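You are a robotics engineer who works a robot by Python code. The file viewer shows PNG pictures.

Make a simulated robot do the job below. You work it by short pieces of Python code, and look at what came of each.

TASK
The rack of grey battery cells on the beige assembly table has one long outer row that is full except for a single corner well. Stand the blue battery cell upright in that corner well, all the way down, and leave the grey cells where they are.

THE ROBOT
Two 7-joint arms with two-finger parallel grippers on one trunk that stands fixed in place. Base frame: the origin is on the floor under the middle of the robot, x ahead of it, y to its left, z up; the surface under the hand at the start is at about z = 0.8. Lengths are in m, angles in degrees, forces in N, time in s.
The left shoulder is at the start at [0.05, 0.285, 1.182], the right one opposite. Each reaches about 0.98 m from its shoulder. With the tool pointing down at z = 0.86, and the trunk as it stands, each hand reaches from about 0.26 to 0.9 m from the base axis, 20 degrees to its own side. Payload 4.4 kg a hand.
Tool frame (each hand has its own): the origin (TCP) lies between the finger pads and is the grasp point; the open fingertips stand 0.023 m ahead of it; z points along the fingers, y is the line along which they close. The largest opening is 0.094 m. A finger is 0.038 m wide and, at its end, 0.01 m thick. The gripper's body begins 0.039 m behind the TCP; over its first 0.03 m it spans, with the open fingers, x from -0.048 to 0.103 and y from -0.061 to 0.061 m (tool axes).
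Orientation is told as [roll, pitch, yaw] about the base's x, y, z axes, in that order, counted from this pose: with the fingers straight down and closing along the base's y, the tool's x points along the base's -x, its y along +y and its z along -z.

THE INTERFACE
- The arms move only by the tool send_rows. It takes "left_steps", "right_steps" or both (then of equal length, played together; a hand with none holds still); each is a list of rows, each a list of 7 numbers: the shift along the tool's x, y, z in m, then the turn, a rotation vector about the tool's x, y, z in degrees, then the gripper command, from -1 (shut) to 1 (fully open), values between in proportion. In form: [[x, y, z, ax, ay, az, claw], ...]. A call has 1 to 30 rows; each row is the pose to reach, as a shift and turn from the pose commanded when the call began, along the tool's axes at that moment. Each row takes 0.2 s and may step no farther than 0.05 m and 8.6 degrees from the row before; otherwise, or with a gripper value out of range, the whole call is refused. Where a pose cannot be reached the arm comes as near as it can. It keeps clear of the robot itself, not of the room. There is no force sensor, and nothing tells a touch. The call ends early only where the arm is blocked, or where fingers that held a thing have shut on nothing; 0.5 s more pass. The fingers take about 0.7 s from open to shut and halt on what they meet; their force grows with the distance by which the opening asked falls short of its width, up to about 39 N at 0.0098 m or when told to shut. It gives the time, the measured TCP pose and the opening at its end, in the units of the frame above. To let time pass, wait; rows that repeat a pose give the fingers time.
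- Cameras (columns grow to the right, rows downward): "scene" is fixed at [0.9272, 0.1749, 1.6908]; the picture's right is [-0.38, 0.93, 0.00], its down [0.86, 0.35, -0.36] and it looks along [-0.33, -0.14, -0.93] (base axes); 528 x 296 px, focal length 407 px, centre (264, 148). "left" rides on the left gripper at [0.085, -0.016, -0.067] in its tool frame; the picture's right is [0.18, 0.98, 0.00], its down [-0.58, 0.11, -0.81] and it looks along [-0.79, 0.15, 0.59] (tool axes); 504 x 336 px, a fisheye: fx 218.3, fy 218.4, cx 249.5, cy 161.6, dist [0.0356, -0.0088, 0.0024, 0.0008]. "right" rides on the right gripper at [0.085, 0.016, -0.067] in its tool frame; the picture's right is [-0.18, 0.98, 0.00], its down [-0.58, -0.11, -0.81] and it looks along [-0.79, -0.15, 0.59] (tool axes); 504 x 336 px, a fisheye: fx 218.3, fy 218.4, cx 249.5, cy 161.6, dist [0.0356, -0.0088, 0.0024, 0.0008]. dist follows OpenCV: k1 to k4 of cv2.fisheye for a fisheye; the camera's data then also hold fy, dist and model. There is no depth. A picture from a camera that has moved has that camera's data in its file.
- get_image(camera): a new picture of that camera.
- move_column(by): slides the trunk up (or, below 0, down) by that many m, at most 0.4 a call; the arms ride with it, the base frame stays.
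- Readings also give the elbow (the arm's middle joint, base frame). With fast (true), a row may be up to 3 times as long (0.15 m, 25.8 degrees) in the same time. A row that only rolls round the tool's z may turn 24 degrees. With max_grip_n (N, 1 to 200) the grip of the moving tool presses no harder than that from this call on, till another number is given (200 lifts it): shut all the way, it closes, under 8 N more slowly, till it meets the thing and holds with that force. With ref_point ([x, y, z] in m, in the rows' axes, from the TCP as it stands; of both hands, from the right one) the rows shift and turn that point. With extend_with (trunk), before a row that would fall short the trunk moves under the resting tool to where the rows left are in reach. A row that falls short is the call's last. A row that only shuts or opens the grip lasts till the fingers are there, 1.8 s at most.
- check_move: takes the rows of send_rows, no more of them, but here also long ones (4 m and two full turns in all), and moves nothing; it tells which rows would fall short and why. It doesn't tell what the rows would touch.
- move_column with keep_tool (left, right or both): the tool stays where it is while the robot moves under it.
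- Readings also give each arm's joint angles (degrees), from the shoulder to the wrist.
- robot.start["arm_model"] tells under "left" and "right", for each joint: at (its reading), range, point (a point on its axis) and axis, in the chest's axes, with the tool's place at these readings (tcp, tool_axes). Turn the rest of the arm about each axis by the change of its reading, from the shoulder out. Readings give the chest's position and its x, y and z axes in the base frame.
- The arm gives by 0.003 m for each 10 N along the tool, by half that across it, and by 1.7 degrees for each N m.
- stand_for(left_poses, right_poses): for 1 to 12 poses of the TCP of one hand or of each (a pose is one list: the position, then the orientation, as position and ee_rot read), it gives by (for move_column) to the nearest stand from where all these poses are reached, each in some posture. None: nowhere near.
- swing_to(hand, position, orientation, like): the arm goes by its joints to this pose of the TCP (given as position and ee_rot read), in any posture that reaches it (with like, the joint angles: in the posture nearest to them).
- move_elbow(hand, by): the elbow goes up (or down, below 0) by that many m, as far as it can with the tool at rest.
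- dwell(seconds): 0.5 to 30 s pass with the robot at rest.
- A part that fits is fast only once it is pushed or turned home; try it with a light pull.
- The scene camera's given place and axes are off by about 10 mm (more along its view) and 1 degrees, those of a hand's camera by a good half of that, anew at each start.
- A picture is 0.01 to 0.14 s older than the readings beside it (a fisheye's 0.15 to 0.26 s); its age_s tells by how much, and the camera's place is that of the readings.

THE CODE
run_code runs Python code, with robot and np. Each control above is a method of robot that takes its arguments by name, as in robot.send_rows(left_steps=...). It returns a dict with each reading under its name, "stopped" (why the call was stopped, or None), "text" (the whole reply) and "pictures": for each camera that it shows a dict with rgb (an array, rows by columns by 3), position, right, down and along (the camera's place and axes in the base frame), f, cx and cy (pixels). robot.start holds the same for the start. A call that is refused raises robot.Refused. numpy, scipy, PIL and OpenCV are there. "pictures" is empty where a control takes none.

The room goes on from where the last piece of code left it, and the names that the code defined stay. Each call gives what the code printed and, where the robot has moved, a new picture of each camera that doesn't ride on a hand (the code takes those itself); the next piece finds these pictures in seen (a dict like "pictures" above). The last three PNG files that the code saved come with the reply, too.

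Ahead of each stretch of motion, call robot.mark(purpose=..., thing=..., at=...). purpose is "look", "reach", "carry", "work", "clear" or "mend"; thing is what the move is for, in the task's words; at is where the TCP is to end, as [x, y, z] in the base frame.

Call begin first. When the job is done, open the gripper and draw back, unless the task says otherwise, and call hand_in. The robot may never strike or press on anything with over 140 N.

Request:
begin()

```text
The code runs in /workdir/runs/start0.
time: 0.0
left_position: [0.5964, 0.3809, 1.1089]
left_ee_rot: [0.0, 0.0, 0.0]
left_opening: 0.0938
left_joint angles: [70.8, 51.9, -50.7, 99.2, 81.3, -115.2, 41.3]
left_elbow: [0.3113, 0.606, 1.1035]
right_position: [0.6523, -0.1791, 1.0747]
right_ee_rot: [0.0, -0.1, 0.0]
right_opening: 0.0939
right_joint angles: [71.8, 26.5, -54.9, 88.6, 71.3, -115.2, 52.8]
right_elbow: [0.4198, -0.4579, 1.0704]
trunk travel left (down, up): [-0.261, 0.303]
chest position: [0.0002, 0.0003, 1.1815]
chest axes: [[1.0, -0.0002, 0.0], [0.0002, 1.0, 0.0], [0.0, 0.0, 1.0]]
at 0 s; pictures: scene
```

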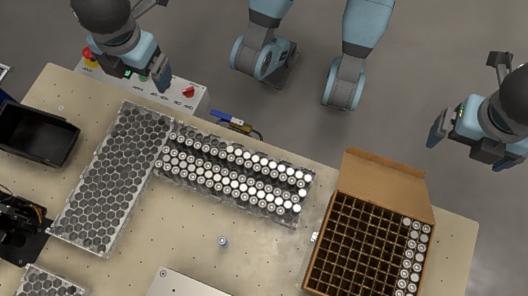

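```python
from PIL import Image
import cv2
print(robot.start.keys())
print(robot.start['arm_model'])
P={}
for c in ['scene','left','right']:
    r=robot.get_image(camera=c)
    p=r['pictures'][c]; P[c]=p
    print(c,{k:v for k,v in p.items() if k!='rgb'})
    im=Image.fromarray(p['rgb']); im=im.resize((im.width*3,im.height*3),Image.LANCZOS); im.save(c+'.png')
print(r['text'])
```

```text
dict_keys(['stopped', 'text', 'time', 'left_position', 'left_ee_rot', 'left_opening', 'left_joint angles', 'left_elbow', 'right_position', 'right_ee_rot', 'right_opening', 'right_joint angles', 'right_elbow', 'trunk travel left (down, up)', 'chest position', 'chest axes', 'pictures', 'arm_model'])
{'left': {'at': [70.77, 51.89, -50.68, 99.21, 81.29, -115.17, 41.28], 'range': [[-66.0, 170.0], [-23.0, 147.0], [-147.0, 147.0], [2.0, 144.0], [-164.0, 164.0], [-115.0, 115.0], [-172.0, 172.0]], 'point': [[0.05, 0.2094, 0.0], [0.05, 0.285, 0.0], [0.1234, 0.3841, -0.0256], [0.3104, 0.6059, -0.0774], [0.4115, 0.5435, -0.0257], [0.5965, 0.381, 0.09], [0.5965, 0.381, 0.035]], 'axis': [[0.0, -1.0, 0.0], [0.3293, 0.0, 0.9442], [-0.5828, -0.7868, 0.2033], [0.216, -0.3911, -0.8946], [-0.68, 0.5973, -0.4253], [-0.6599, -0.7514, -0.0001], [-0.0001, 0.0, 1.0]], 'slides': [False, False, False, False, False, False, False], 'tcp': [0.5965, 0.381, -0.072], 'tool_axes': [[-1.0, 0.0002, -0.0001], [0.0002, 1.0, 0.0], [0.0001, 0.0, -1.0]]}, 'right': {'at': [71.77, 26.48, -54.9, 88.59, 71.25, -115.16, 52.8], 'range': [[-66.0, 170.0], [-23.0, 147.0], [-147.0, 147.0], [2.0, 144.0], [-164.0, 164.0], [-115.0, 115.0], [-172.0, 172.0]], 'point': [[0.05, -0.2094, 0.0], [0.05, -0.285, 0.0], [0.1571, -0.3412, -0.0353], [0.4176, -0.4576, -0.1089], [0.5044, -0.3746, -0.0603], [0.6532, -0.1784, 0.0553], [0.6532, -0.1784, 0.0003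]], 'axis': [[0.0, -1.0, 0.0], [-0.3128, 0.0, -0.9498], [0.8502, -0.4458, -0.28], [0.0123, -0.5148, 0.8572], [0.547, 0.7211, 0.4252], [0.7966, -0.6045, 0.0005], [0.0004, -0.0004, -1.0]], 'slides': [False, False, False, False, False, False, False], 'tcp': [0.6532, -0.1785, -0.1067], 'tool_axes': [[-1.0, -0.0001, -0.0004], [-0.0001, 1.0, -0.0004], [0.0004, -0.0004, -1.0]]}}
scene {'position': array([0.9272, 0.1749, 1.6908]), 'right': array([-0.3782,  0.9257,  0.    ]), 'down': array([ 0.8643,  0.3531, -0.3581]), 'along': array([-0.3315, -0.1354, -0.9337]), 'f': 406.6, 'cx': 264.0, 'cy': 148.0, 'age_s': 0.061}
left {'position': array([0.5136, 0.3658, 1.1775]), 'right': array([-0.1849,  0.9828, -0.0015]), 'down': array([0.581 , 0.1105, 0.8063]), 'along': array([ 0.7926,  0.1483, -0.5915]), 'f': 218.3, 'cx': 249.5, 'cy': 161.6, 'fy': 218.4, 'dist': array([ 0.0356, -0.0088,  0.0024,  0.0008]), 'model': 'fisheye', 'age_s': 0.229}
right {'position': array([ 0.5695, -0.1622,  1.142 ]), 'right': array([0.1844, 0.9829, 0.001 ]), 'down': array([ 0.5811, -0.1099,  0.8064]), 'along': array([ 0.7927, -0.1482, -0.5914]), 'f': 218.3, 'cx': 249.5, 'cy': 161.6, 'fy': 218.4, 'dist': array([ 0.0356, -0.0088,  0.0024,  0.0008]), 'model': 'fisheye', 'age_s': 0.188}
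taken
at 0 s; pictures: scene.png, left.png, right.png
```

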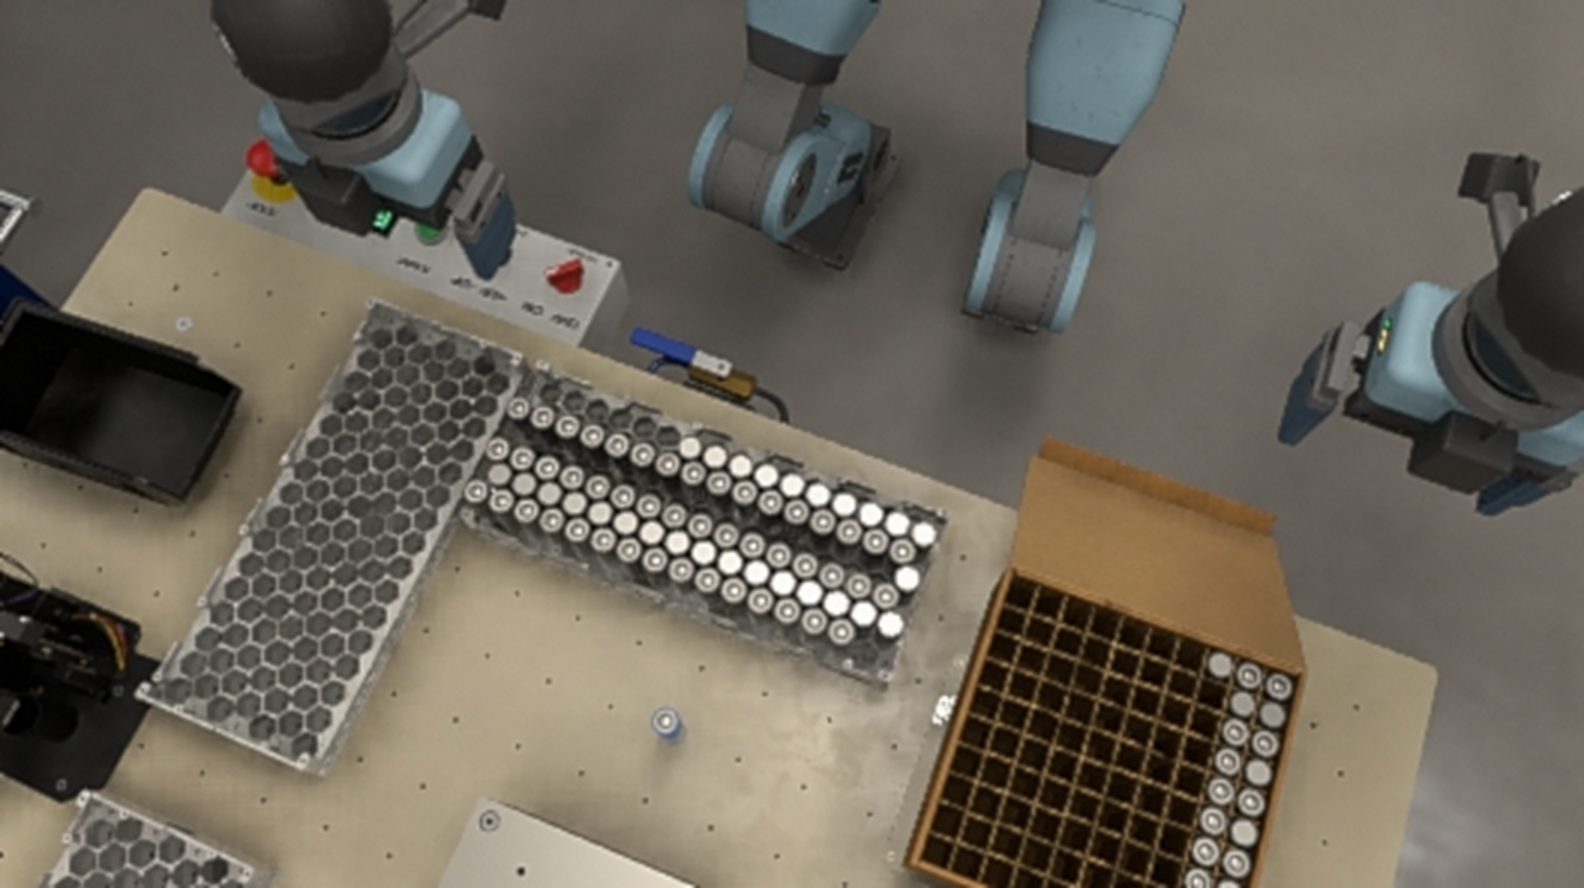

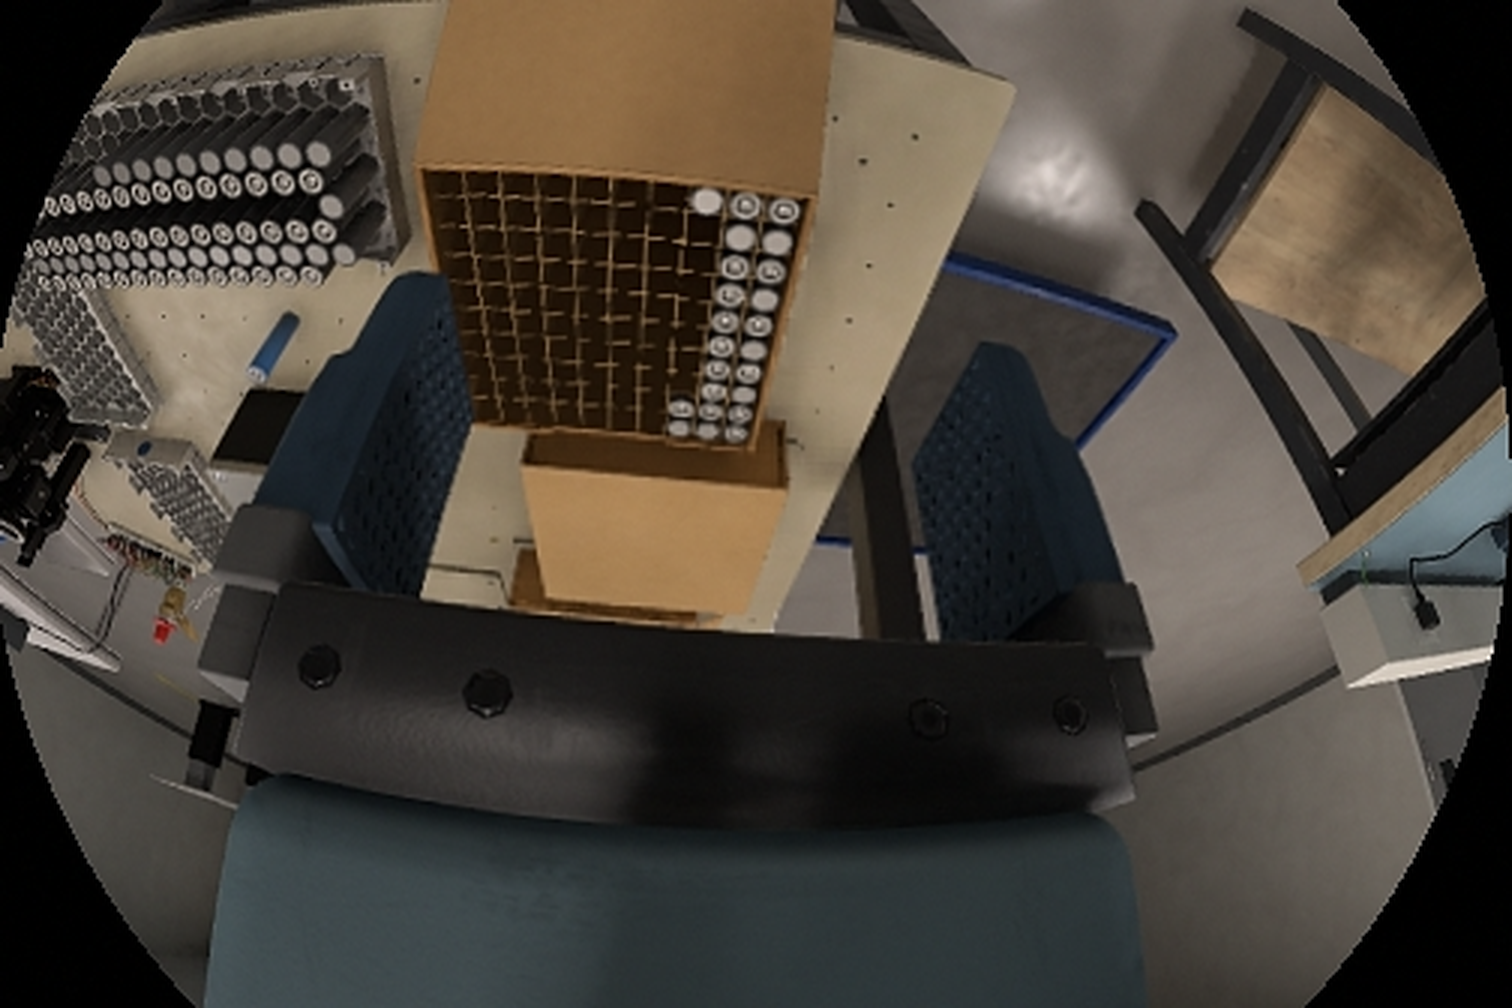

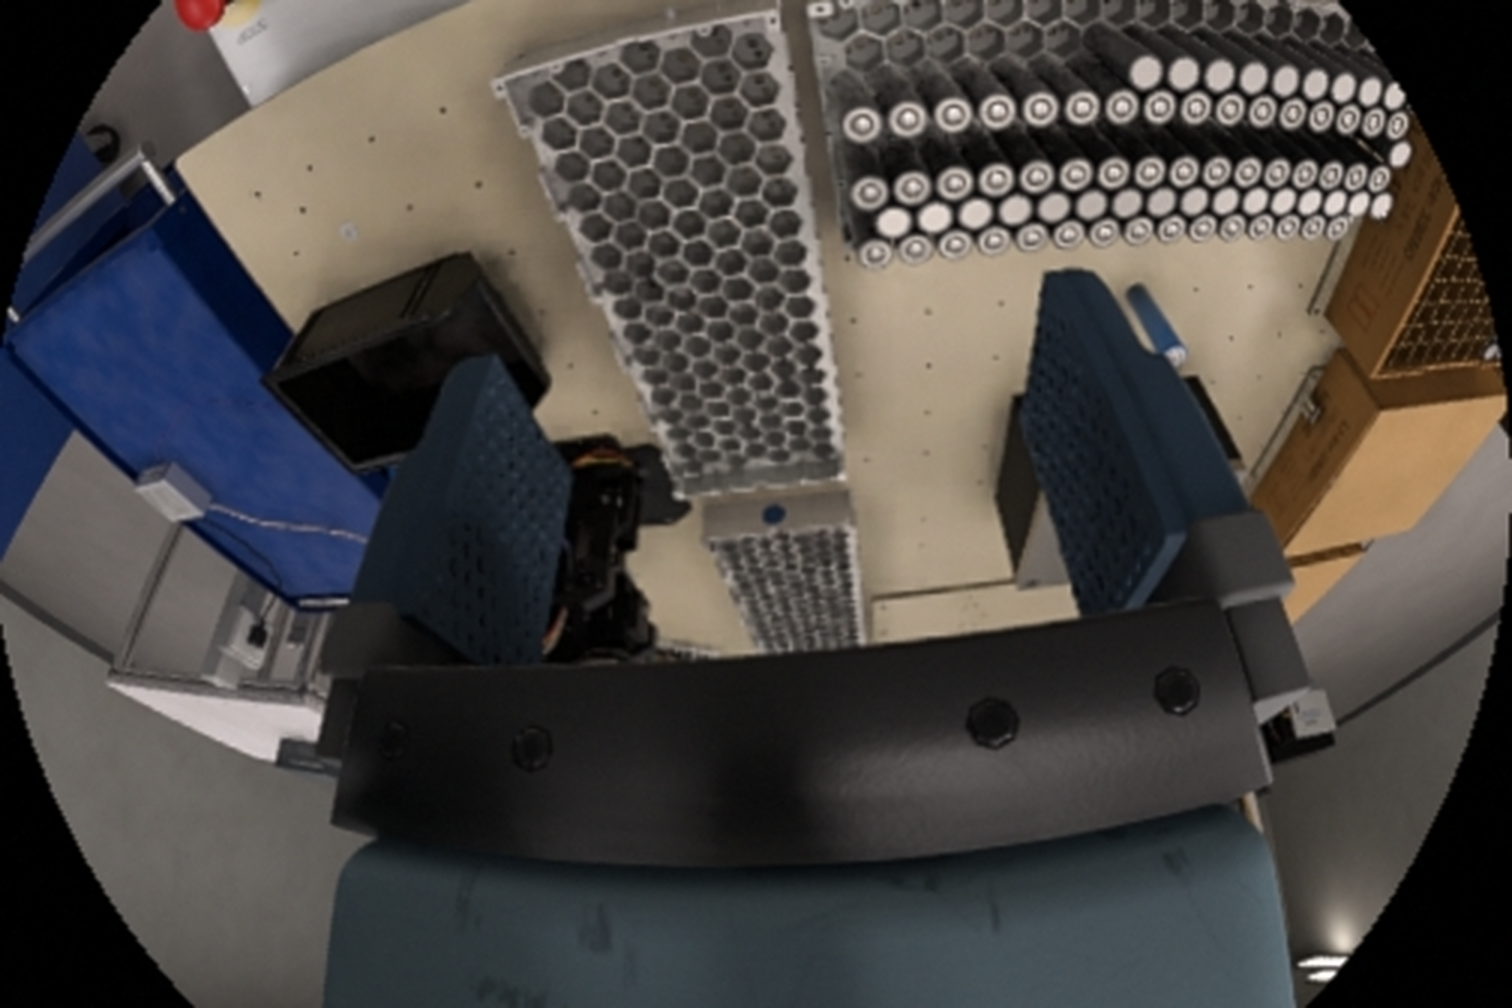

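```python
def crop(p,box,s,name):
    im=Image.fromarray(p['rgb']).crop(box); im=im.resize((im.width*s,im.height*s),Image.BICUBIC); im.save(name)
crop(P['scene'],(140,105,330,260),8,'a.png')
crop(P['left'],(0,0,160,140),9,'b.png')
crop(P['right'],(260,0,504,130),6,'c.png')
```

```text
at 0 s; pictures: a.png, b.png, c.png
```

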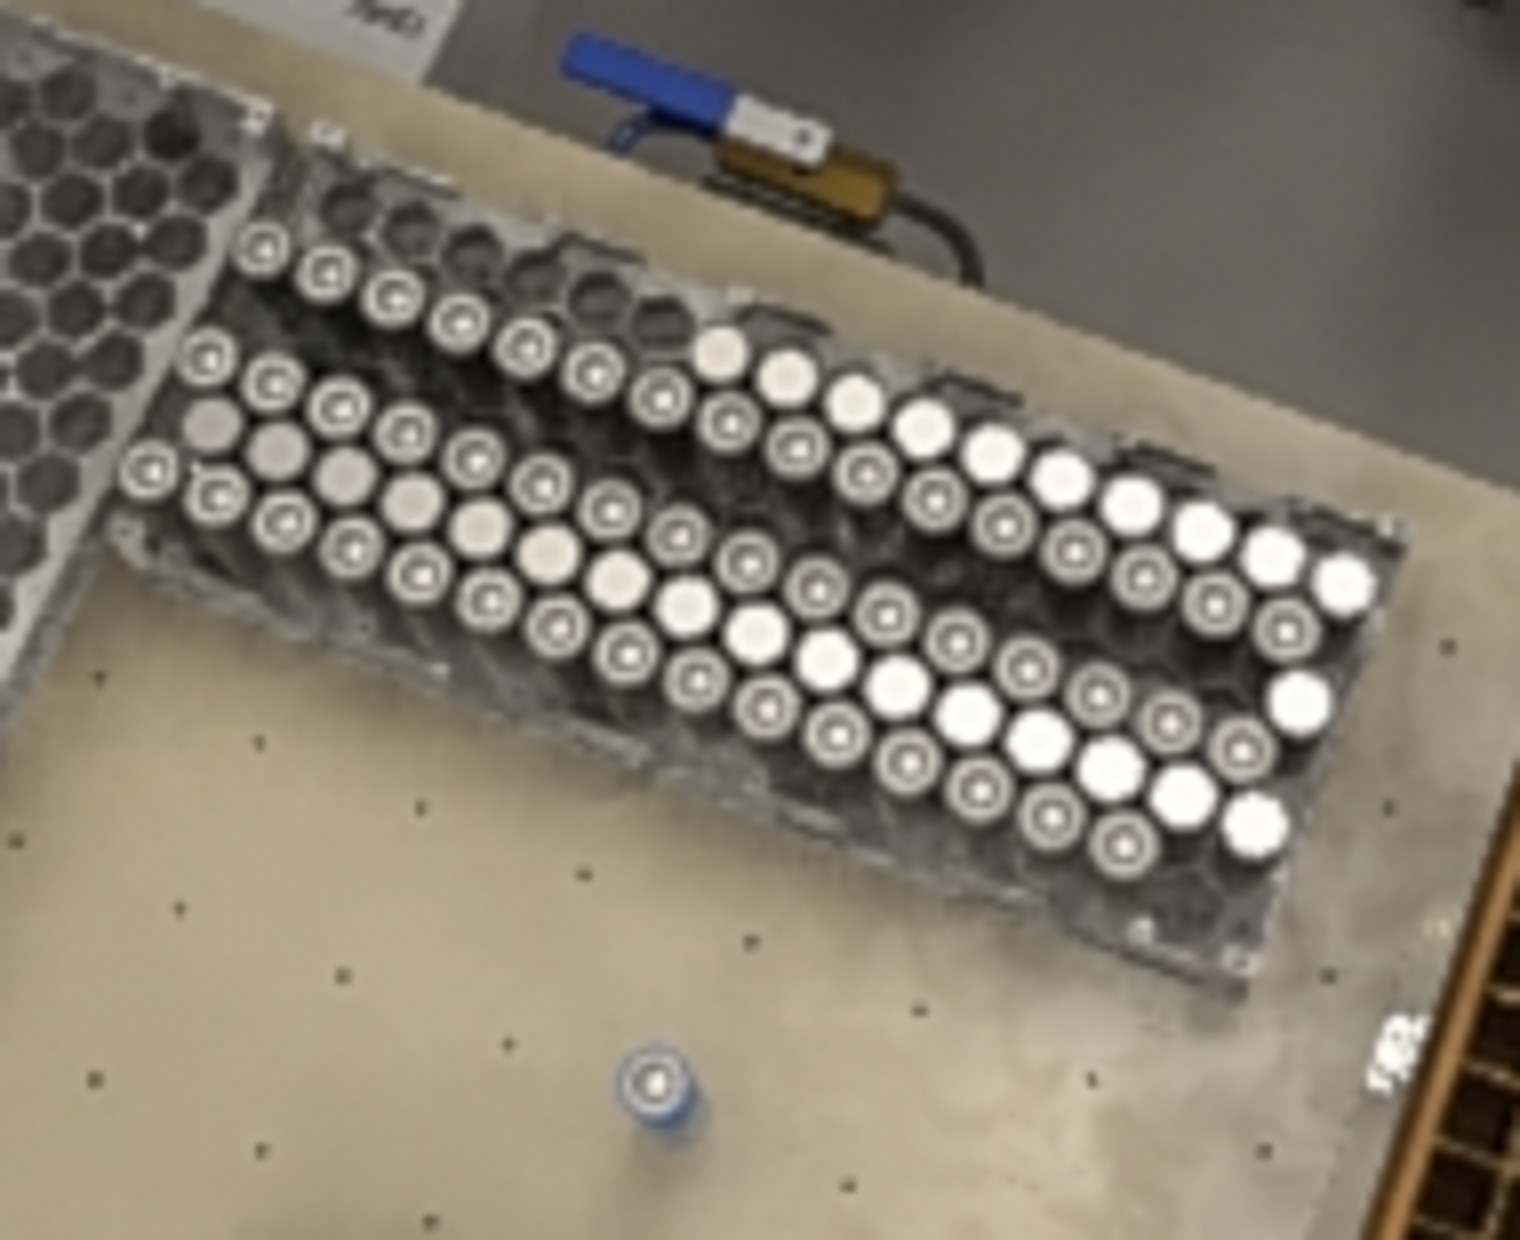

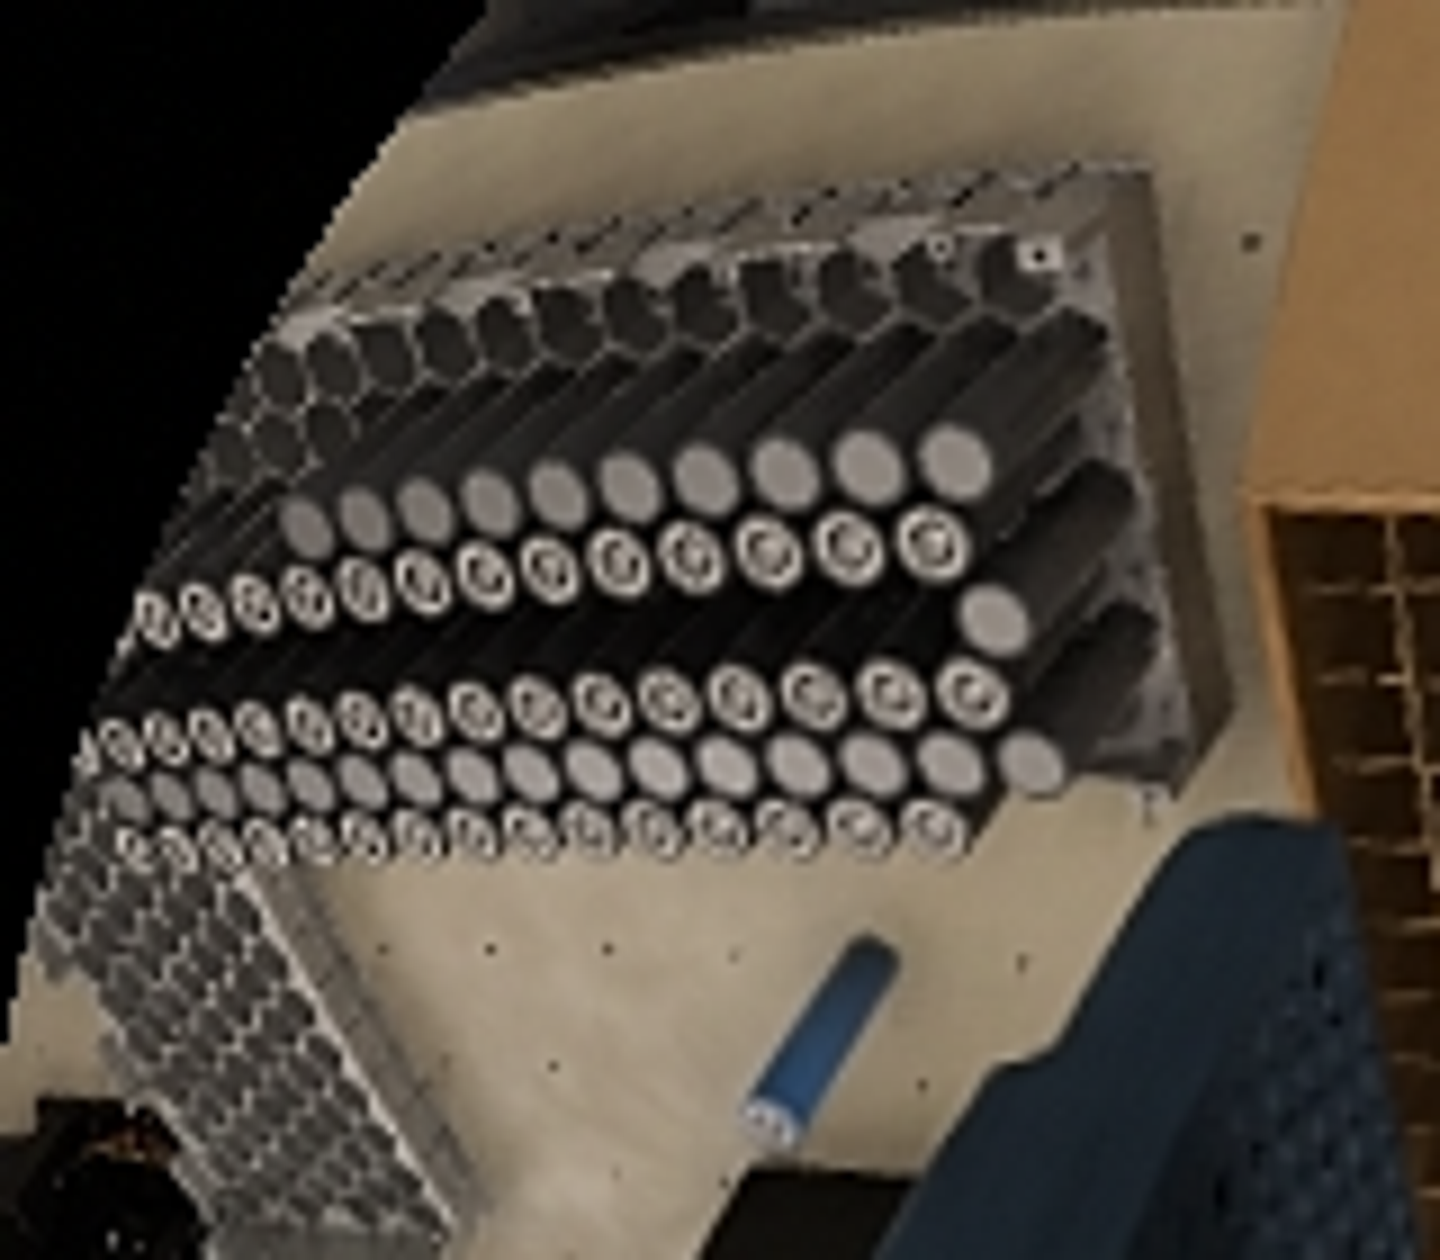

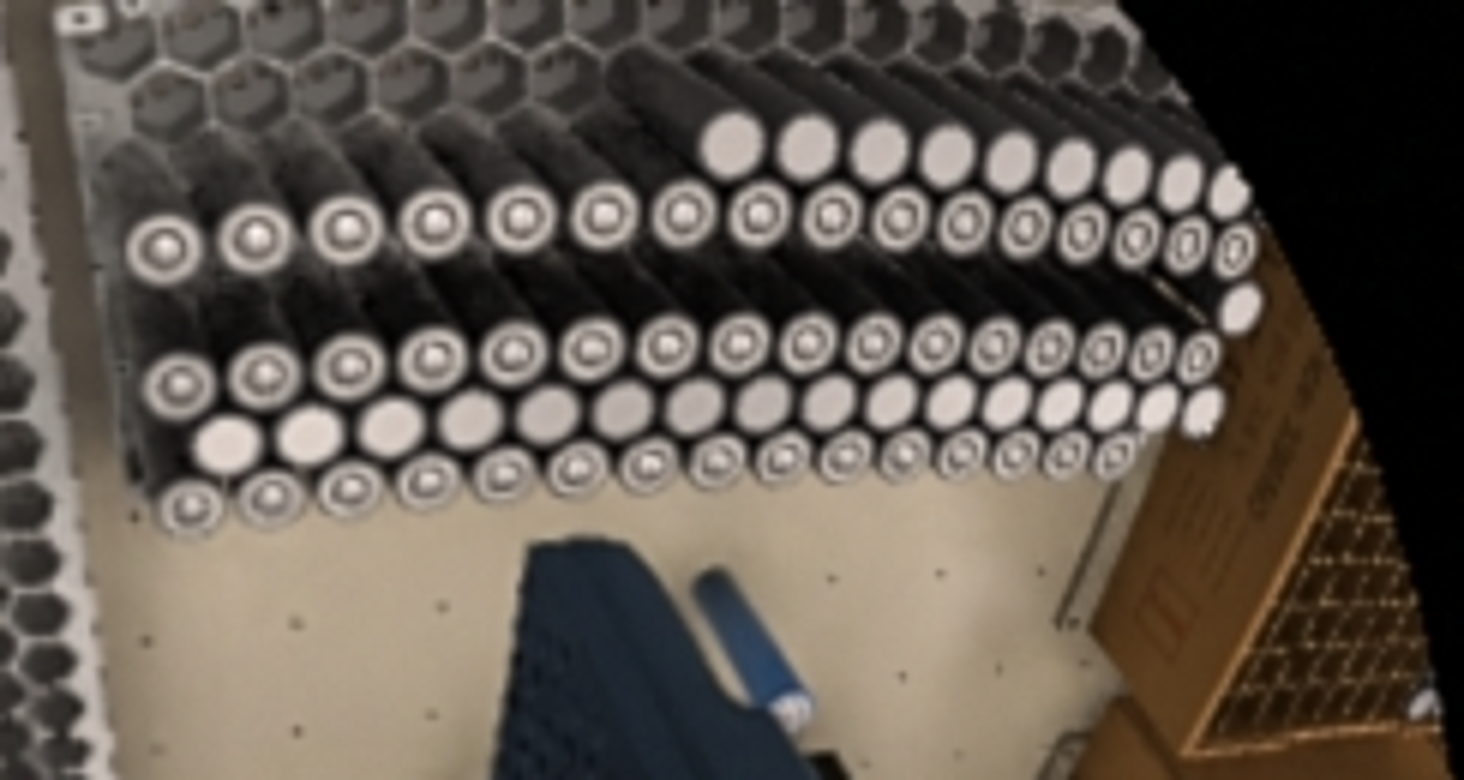

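```python
from scipy.spatial.transform import Rotation as Rot
from scipy.optimize import least_squares
def camR(p):
    R=np.array([p['right'],p['down'],p['along']]).T
    u,s,vt=np.linalg.svd(R); return u@vt
def proj(p,X,d=None):
    X=np.atleast_2d(X); R=camR(p); c=np.array(p['position'])
    if d is not None:
        c=c+R@d[:3]; R=R@Rot.from_rotvec(d[3:6]).as_matrix()
    Y=(X-c)@R
    if p.get('model')=='fisheye':
        r=np.hypot(Y[:,0],Y[:,1]); th=np.arctan2(r,Y[:,2]); k=p['dist']
        td=th*(1+k[0]*th**2+k[1]*th**4+k[2]*th**6+k[3]*th**8)
        return np.c_[p['cx']+p['f']*td*Y[:,0]/r,p['cy']+p['fy']*td*Y[:,1]/r]
    return np.c_[p['cx']+p['f']*Y[:,0]/Y[:,2],p['cy']+p['f']*Y[:,1]/Y[:,2]]
def ray(p,uv,d=None):
    R=camR(p); c=np.array(p['position'])
    if d is not None:
        c=c+R@d[:3]; R=R@Rot.from_rotvec(d[3:6]).as_matrix()
    x=(uv[0]-p['cx'])/p['f']; y=(uv[1]-p['cy'])/p.get('fy',p['f'])
    if p.get('model')=='fisheye':
        td=np.hypot(x,y); th=td; k=p['dist']
        for _ in range(20): th=td/(1+k[0]*th**2+k[1]*th**4+k[2]*th**6+k[3]*th**8)
        v=np.array([x/td*np.sin(th),y/td*np.sin(th),np.cos(th)])
    else:
        v=np.array([x,y,1.]); v/=np.linalg.norm(v)
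    return c,R@v
def onz(p,uv,z,d=None):
    c,v=ray(p,uv,d); return c+v*(z-c[2])/v[2]
def tri(rays):
    A=np.zeros((3,3));b=np.zeros(3)
    for c,v in rays:
        M=np.eye(3)-np.outer(v,v);A+=M;b+=M@c
    X=np.linalg.solve(A,b)
    return X,[np.linalg.norm(np.cross(X-c,v)) for c,v in rays]
S=lambda u,v:(140+u/8-.5,105+v/8-.5)
L=lambda u,v:(u/9-.5,v/9-.5)
Rr=lambda u,v:(260+u/6-.5,v/6-.5)
obs={'scene':{(6,0):S(147,470),(6,7):S(627,654),(6,14):S(1123,845),(5,15):S(1254,824),(5,0):S(211,424),(4,0):S(207,357),(4,15):S(1241,749),(3,15):S(1299,703),(2,15):S(1286,631),(2,0):S(261,247),(1,15):S(1343,583),(1,6):S(720,353),(5,14):S(1182,796),(2,7):S(730,423)},
'left':{(6,14):L(932,829),(5,15):L(1031,762),(5,14):L(950,765),(4,15):L(972,693),(3,15):L(994,621),(2,15):L(933,543),(1,15):L(955,461),(1,6):L(306,526),(2,7):L(425,582),(4,7):L(415,716),(6,7):L(472,836)},
'right':{(6,0):Rr(191,507),(6,7):Rr(717,461),(6,14):Rr(1114,453),(5,15):Rr(1203,408),(5,0):Rr(227,444),(4,0):Rr(179,386),(4,15):Rr(1198,356),(3,15):Rr(1241,308),(2,15):Rr(1235,249),(2,0):Rr(164,249),(1,6):Rr(732,146),(2,7):Rr(759,215)}}
for k in [(6,14),(5,15),(2,15),(1,6),(6,7),(6,0),(2,0)]:
    print(k,*tri([ray(P[c],obs[c][k]) for c in obs if k in obs[c]]))
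bt={'scene':S(654,1082),'left':L(768,1125),'right':Rr(793,708)}
print('blue top',tri([ray(P[c],bt[c]) for c in bt]))
print('blue base',tri([ray(P['left'],L(874,955)),ray(P['right'],Rr(713,583))]))
```

```text
(6, 14) [0.74973404 0.1375315  0.87683476] [np.float64(0.0010382005957548003), np.float64(0.002442587197144769), np.float64(0.003131854504305763)]
(5, 15) [0.73201167 0.16637055 0.87737605] [np.float64(0.0012848497232299636), np.float64(0.0020495662041174934), np.float64(0.00294090801463667)]
(2, 15) [0.6819365  0.15593335 0.87720923] [np.float64(0.000726703613347478), np.float64(0.0026066606882336665), np.float64(0.003072767930871036)]
(1, 6) [ 0.66831659 -0.0099501   0.87822278] [np.float64(0.0008251512583457761), np.float64(0.003143085137086104), np.float64(0.002849083687976772)]
(6, 7) [0.75289693 0.00153807 0.877136  ] [np.float64(0.0009080879015596453), np.float64(0.0030615933286334265), np.float64(0.00310378717493079)]
(6, 0) [ 0.75385723 -0.13658772  0.87518209] [np.float64(0.0019031815296835701), np.float64(0.0019031815296835898)]
(2, 0) [ 0.68548195 -0.13750524  0.87640496] [np.float64(0.001658786922705893), np.float64(0.0016587869227059824)]
blue top (array([0.84802289, 0.0528596 , 0.87341588]), [np.float64(0.0018027119943853484), np.float64(0.0023390231000328296), np.float64(0.0036036158798990383)])
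blue base (array([0.84737027, 0.05290993, 0.8099077 ]), [np.float64(0.002085616791855014), np.float64(0.0020856167918551997)])
at 0 s; pictures: none, as the robot has not moved
```

```python
R0=np.diag([-1.,1,-1])
def toolR(rpy): return Rot.from_euler('xyz',rpy,degrees=True).as_matrix()@R0
def rpyof(R): return Rot.from_matrix(R@R0).as_euler('xyz',degrees=True)
np.set_printoptions(precision=4,suppress=True)
T3=lambda u,v:(u/3-.5,v/3-.5)
# box corners
print('box near-right top',tri([ray(P['scene'],T3(1009,568)),ray(P['left'],T3(417,163))]))
print('box far-right top',tri([ray(P['scene'],T3(908,866)),ray(P['right'],T3(1372,378))]))
print('box near-left top',tri([ray(P['scene'],T3(1303,670)),ray(P['left'],T3(818,193))]))
print('metal box corner',tri([ray(P['scene'],T3(480,798)),ray(P['right'],T3(1015,584))]))
print('metal box corner',tri([ray(P['scene'],T3(480,798)),ray(P['left'],T3(212,460))]))
print('rack corner',tri([ray(P['scene'],S(1240,957)),ray(P['left'],L(1150,800))]))
print('rack corner',tri([ray(P['scene'],S(327,133)),ray(P['right'],Rr(80,18))]))
print('well (0,0)',tri([ray(P['scene'],S(347,207)),ray(P['right'],Rr(113,42))]))
print('well (0,3)',tri([ray(P['scene'],S(537,276)),ray(P['right'],Rr(365,20))]))
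crop(P['left'],(60,70,180,220),8,'a.png')
crop(P['left'],(290,100,400,230),8,'b.png')
for a in [0,5,10,15,20,25]:
    try: print(a,robot.stand_for(left_poses=[[0.848,0.053,0.885,0,-a,-16]])['text'])
    except Exception as e: print(a,e)
```

```text
box near-right top (array([0.6686, 0.2272, 0.8867]), [np.float64(0.0005235751537810136), np.float64(0.0005235751537808718)])
box far-right top (array([0.8718, 0.2331, 0.8838]), [np.float64(0.0035264097674137635), np.float64(0.0035264097674136117)])
box near-left top (array([0.6612, 0.4281, 0.8863]), [np.float64(0.0013205606152402543), np.float64(0.001320560615240213)])
metal box corner (array([ 0.9462, -0.04  ,  0.9516]), [np.float64(0.022263598903953897), np.float64(0.022263598903953987)])
metal box corner (array([ 0.9406, -0.0311,  0.8951]), [np.float64(0.0025681278222319625), np.float64(0.002568127822231743)])
rack corner (array([0.7615, 0.1753, 0.8524]), [np.float64(0.00034772010328537357), np.float64(0.00034772010328554476)])
rack corner (array([ 0.6395, -0.1465,  0.8505]), [np.float64(0.001233448944630531), np.float64(0.001233448944630513)])
well (0,0) (array([ 0.6512, -0.1387,  0.8295]), [np.float64(0.0012297883750011578), np.float64(0.0012297883750011277)])
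well (0,3) (array([ 0.6504, -0.0798,  0.8292]), [np.float64(0.000208742712314987), np.float64(0.00020874271231506407)])
0 by: None
5 by: None
10 by: None
15 by: None
20 by: -0.1
25 by: -0.1
at 0 s; pictures: scene, a.png, b.png
```

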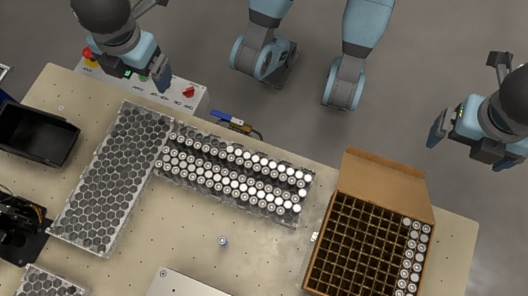

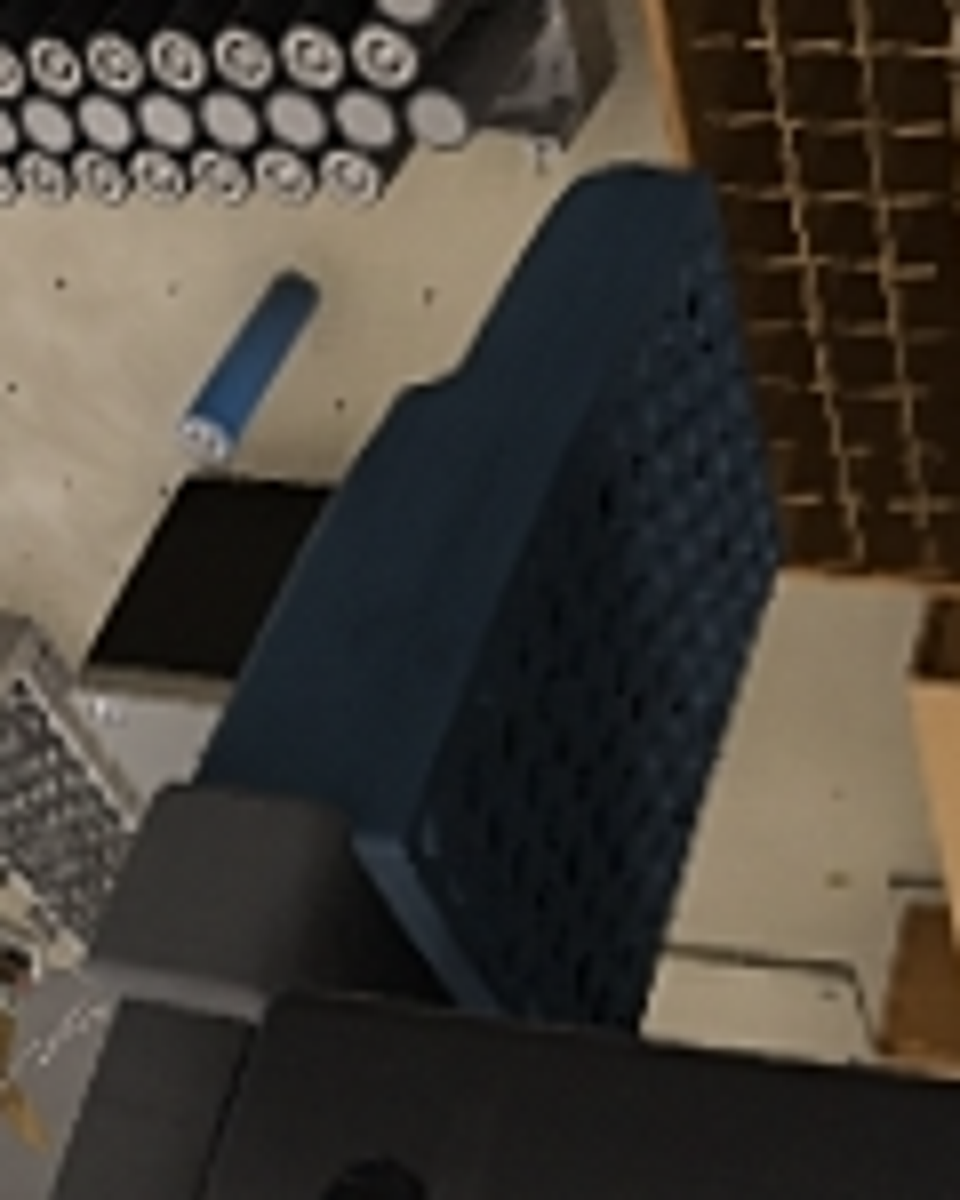

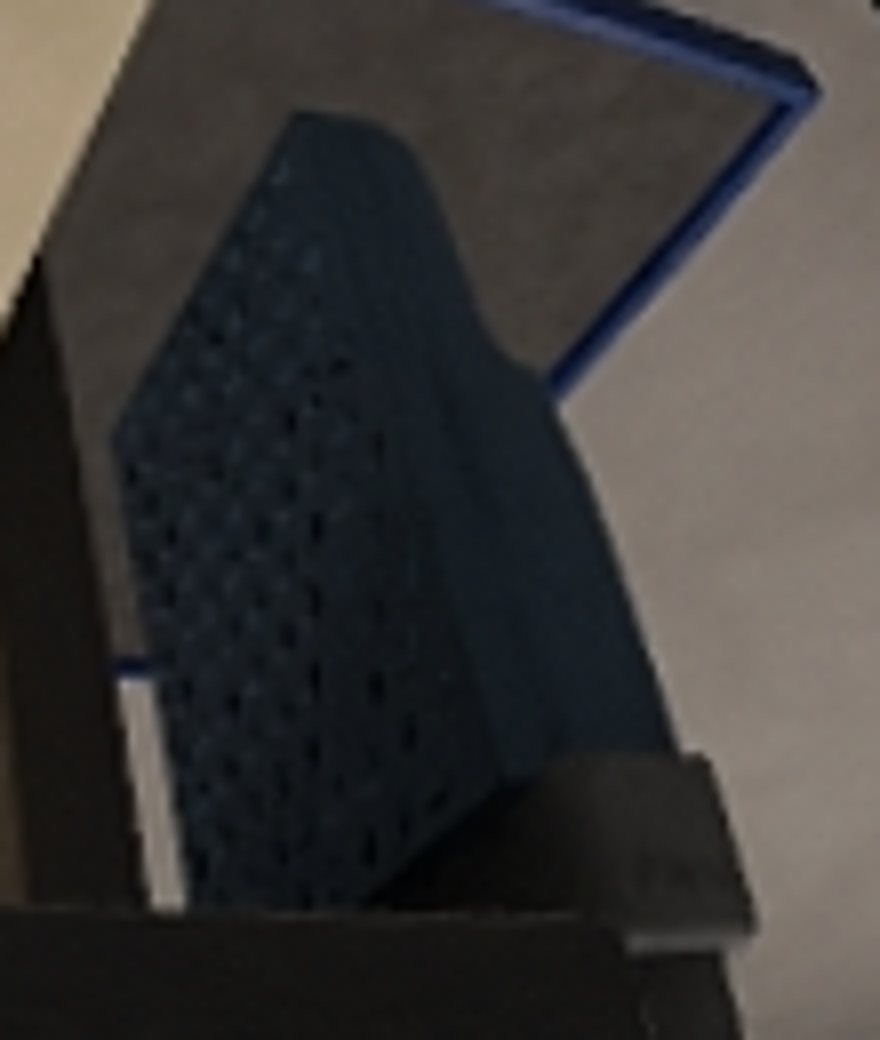

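```python
st=robot.start
tcp=np.array(st['left_position']); Rt=toolR(st['left_ee_rot'])
def intool(uv,y):
    c,v=ray(P['left'],uv); c=Rt.T@(c-tcp); v=Rt.T@v
    return c+v*(y-c[1])/v[1]
print('cam in tool',Rt.T@(P['left']['position']-tcp))
for u,v in [(708,172),(784,555),(410,850),(640,1030),(505,1015)]:
    print(intool((60+u/8-.5,70+v/8-.5),-0.047))
for u,v in [(295,112),(110,435),(503,780),(190,910),(370,905)]:
    print(intool((290+u/8-.5,100+v/8-.5),0.047))
for yaw in [-16,0,-30]:
  for a in [14,15,16,17,18,19,20]:
    r=robot.stand_for(left_poses=[[0.846,0.053,0.885,0,-a,yaw]]); print(yaw,a,r['text'])
# FK
AM=st['arm_model']['left']
def fk(q,AM=AM):
    R=np.eye(3);t=np.zeros(3); pts=[]
    for i in range(7):
        a=np.array(AM['axis'][i]);a/=np.linalg.norm(a);p=np.array(AM['point'][i])
        pts.append(R@p+t)
        Ri=Rot.from_rotvec(a*np.radians(q[i]-AM['at'][i])).as_matrix()
        t=t+R@(p-Ri@p);R=R@Ri
    return R@np.array(AM['tcp'])+t,R@np.array(AM['tool_axes']).T,pts
for e in [2,10,20,30,40,50,60]:
    q=list(AM['at']);q[3]=e;_,_,pts=fk(q);print(e,np.linalg.norm(pts[5]-pts[1]))
```

```text
cam in tool [ 0.0828 -0.0151 -0.0686]
[ 0.0283 -0.047   0.0019]
[-0.0026 -0.047   0.0029]
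[ 0.0273 -0.047  -0.0382]
[-0.0028 -0.047  -0.0307]
[ 0.0144 -0.047  -0.0386]
[0.0078 0.047  0.0306]
[-0.0324  0.047   0.0301]
[ 0.0085  0.047  -0.0267]
[-0.0321  0.047  -0.0173]
[-0.0076  0.047  -0.0275]
-16 14 by: None
-16 15 by: None
-16 16 by: None
-16 17 by: None
-16 18 by: None
-16 19 by: -0.1
-16 20 by: -0.1
0 14 by: None
0 15 by: None
0 16 by: None
0 17 by: None
0 18 by: None
0 19 by: -0.1
0 20 by: -0.1
-30 14 by: None
-30 15 by: None
-30 16 by: None
-30 17 by: None
-30 18 by: None
-30 19 by: -0.1
-30 20 by: -0.1
2 0.8206134539600053
10 0.8204097327184556
20 0.8145396472834315
30 0.8024741815954637
40 0.7843053341424813
50 0.7601716619952532
60 0.7302572535556281
at 0 s; pictures: scene
```

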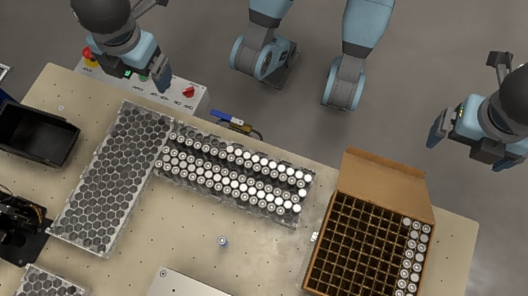

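```python
cmd={'p':np.array(st['left_position'],float),'R':toolR([0,0,0])}
def row(p,R,g,base=None):
    b=base or cmd
    return list(b['R'].T@(np.array(p)-b['p']))+list(Rot.from_matrix(b['R'].T@R).as_rotvec(degrees=True))+[g]
for dz in [0,0.1]:
  for a in [8,12,15,18,20,22,25]:
    r=robot.check_move(left_steps=[row([0.80,0.08,0.98+dz],toolR([0,-a,-16]),0),row([0.848,0.053,0.885+dz],toolR([0,-a,-16]),0)])
    print(dz,a,r['text'])
print(onz(P['scene'],(3,72),0.9),onz(P['scene'],(3,72),0.7))
```

```text
0 8 every row is in reach
0 12 every row is in reach
0 15 every row is in reach
0 18 every row is in reach
0 20 every row is in reach
0 22 every row is in reach
0 25 every row is in reach
0.1 8 every row is in reach
0.1 12 every row is in reach
0.1 15 every row is in reach
0.1 18 every row is in reach
0.1 20 every row is in reach
0.1 22 every row is in reach
0.1 25 every row is in reach
[ 0.6988 -0.551   0.9   ] [ 0.6411 -0.7346  0.7   ]
at 0 s; pictures: scene
```

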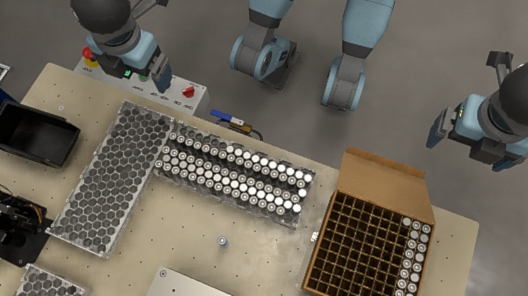

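```python
for a in [0,2,4,6]:
    r=robot.check_move(left_steps=[row([0.80,0.08,0.98],toolR([0,-a,-16]),0),row([0.848,0.053,0.885],toolR([0,-a,-16]),0)])
    print(a,r['text'])
for a in [12,15]:
  for yaw in [-90,-120,-150]:
    r=robot.check_move(left_steps=[row([0.82,0.06,0.94],toolR([0,-a,-16]),0),row([0.848,0.053,0.885],toolR([0,-a,-16]),0),row([0.84,0.06,0.97],toolR([0,-a,-16]),0),row([0.75,0.16,0.97],toolR([0,-a,yaw]),0),row([0.75,0.16,0.90],toolR([0,-a,yaw]),0)])
    print(a,yaw,r['text'])
```

```text
0 left hand would fall short: row 2 (row 2: joint 4 at its end (1 is at the shoulder); short by 0.033 m and 0.0 degrees; no clear posture reaches the last pose from here; with extend_with the robot looks for a place from which the rows are in reach)
2 left hand would fall short: row 2 (row 2: the arm is stretched; short by 0.023 m and 0.0 degrees; no clear posture reaches the last pose from here; it does with the tool turned by [-8.0, -29.0, 0.0] degrees about the base axes; with extend_with the robot looks for a place from which the rows are in reach)
4 left hand would fall short: row 2 (row 2: joint 4 at its end (1 is at the shoulder); short by 0.013 m and 0.0 degrees; the last pose is in reach with the trunk moved by -0.1 m; with extend_with the robot looks for a place from which the rows are in reach)
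6 left hand would fall short: row 2 (row 2: joint 4 at its end (1 is at the shoulder); short by 0.005 m and 0.0 degrees; the last pose is in reach with the trunk moved by -0.05 m; with extend_with the robot looks for a place from which the rows are in reach)
12 -90 every row is in reach
12 -120 every row is in reach
12 -150 every row is in reach
15 -90 every row is in reach
15 -120 every row is in reach
15 -150 every row is in reach
at 0 s; pictures: scene
```

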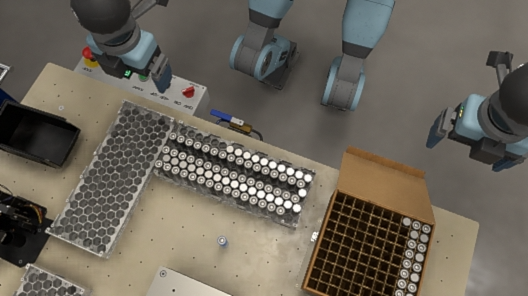

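```python
from scipy.interpolate import BPoly
shots=[{'p':P['left'],'pos':np.array(st['left_position']),'rot':np.array(st['left_ee_rot']),'op':st['left_opening'],'cp':cmd['p'].copy(),'cR':cmd['R'].copy()}]
cmd['g']=1.0; cmd['rpy']=np.zeros(3)
last=None
def ease(t): return t*t*(3-2*t)
def play(poses,**kw):
    global last
    rows=[row(p,toolR(r),g) for p,r,g in poses]
    last=robot.send_rows(left_steps=rows,**kw)
    p,r,g=poses[-1]; cmd.update(p=np.array(p,float),R=toolR(r),rpy=np.array(r,float),g=g)
    print('stopped:',last['stopped']); print({k:last[k] for k in ['time','left_position','left_ee_rot','left_opening','left_joint angles','chest position']}); print('cmd',cmd['p'],cmd['rpy'])
    return last
def path(ctrl,rpy,g,n):
    B=BPoly(np.array([cmd['p']]+[np.array(c,float) for c in ctrl])[:,None,:],[0,1])
    out=[]
    for i in range(1,n+1):
        s=ease(i/n); out.append((B(s),cmd['rpy']+(np.array(rpy,float)-cmd['rpy'])*s,cmd['g']+(g-cmd['g'])*s))
    return out
def shot(name='left.png'):
    p=robot.get_image(camera='left')['pictures']['left']
    s={'p':p,'pos':np.array(last['left_position']),'rot':np.array(last['left_ee_rot']),'op':last['left_opening'],'cp':cmd['p'].copy(),'cR':cmd['R'].copy()}
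    shots.append(s)
    Rt=toolR(s['rot']); print('cam in tool',Rt.T@(p['position']-s['pos']),(Rt.T@camR(p)).T.ravel())
    im=Image.fromarray(p['rgb']); im.resize((im.width*3,im.height*3),Image.LANCZOS).save(name)
    return s
robot.mark(purpose='reach',thing='blue battery cell',at=[0.842,0.055,0.886])
play(path([[0.72,0.21,1.06],[0.81,0.095,0.965]],[0,-15,-20],-0.05,14))
shot()
print((Rt.T@camR(P['left'])).T.ravel())
```

```text
stopped: None
{'time': 3.5, 'left_position': [0.8091, 0.0955, 0.9654], 'left_ee_rot': [-0.2, -14.8, -19.8], 'left_opening': 0.0438, 'left_joint angles': [78.4, 12.5, -75.1, 55.5, 68.5, -79.5, 21.5], 'chest position': [0.0002, 0.0003, 1.1812]}
cmd [0.81  0.095 0.965] [  0. -15. -20.]
cam in tool [ 0.0836 -0.0163 -0.0658] [ 0.1848  0.9828  0.0036 -0.5789  0.1118 -0.8077 -0.7942  0.1472  0.5896]
[ 0.1849  0.9828  0.0015 -0.581   0.1105 -0.8063 -0.7926  0.1483  0.5915]
at 3 s; pictures: scene, left.png
```

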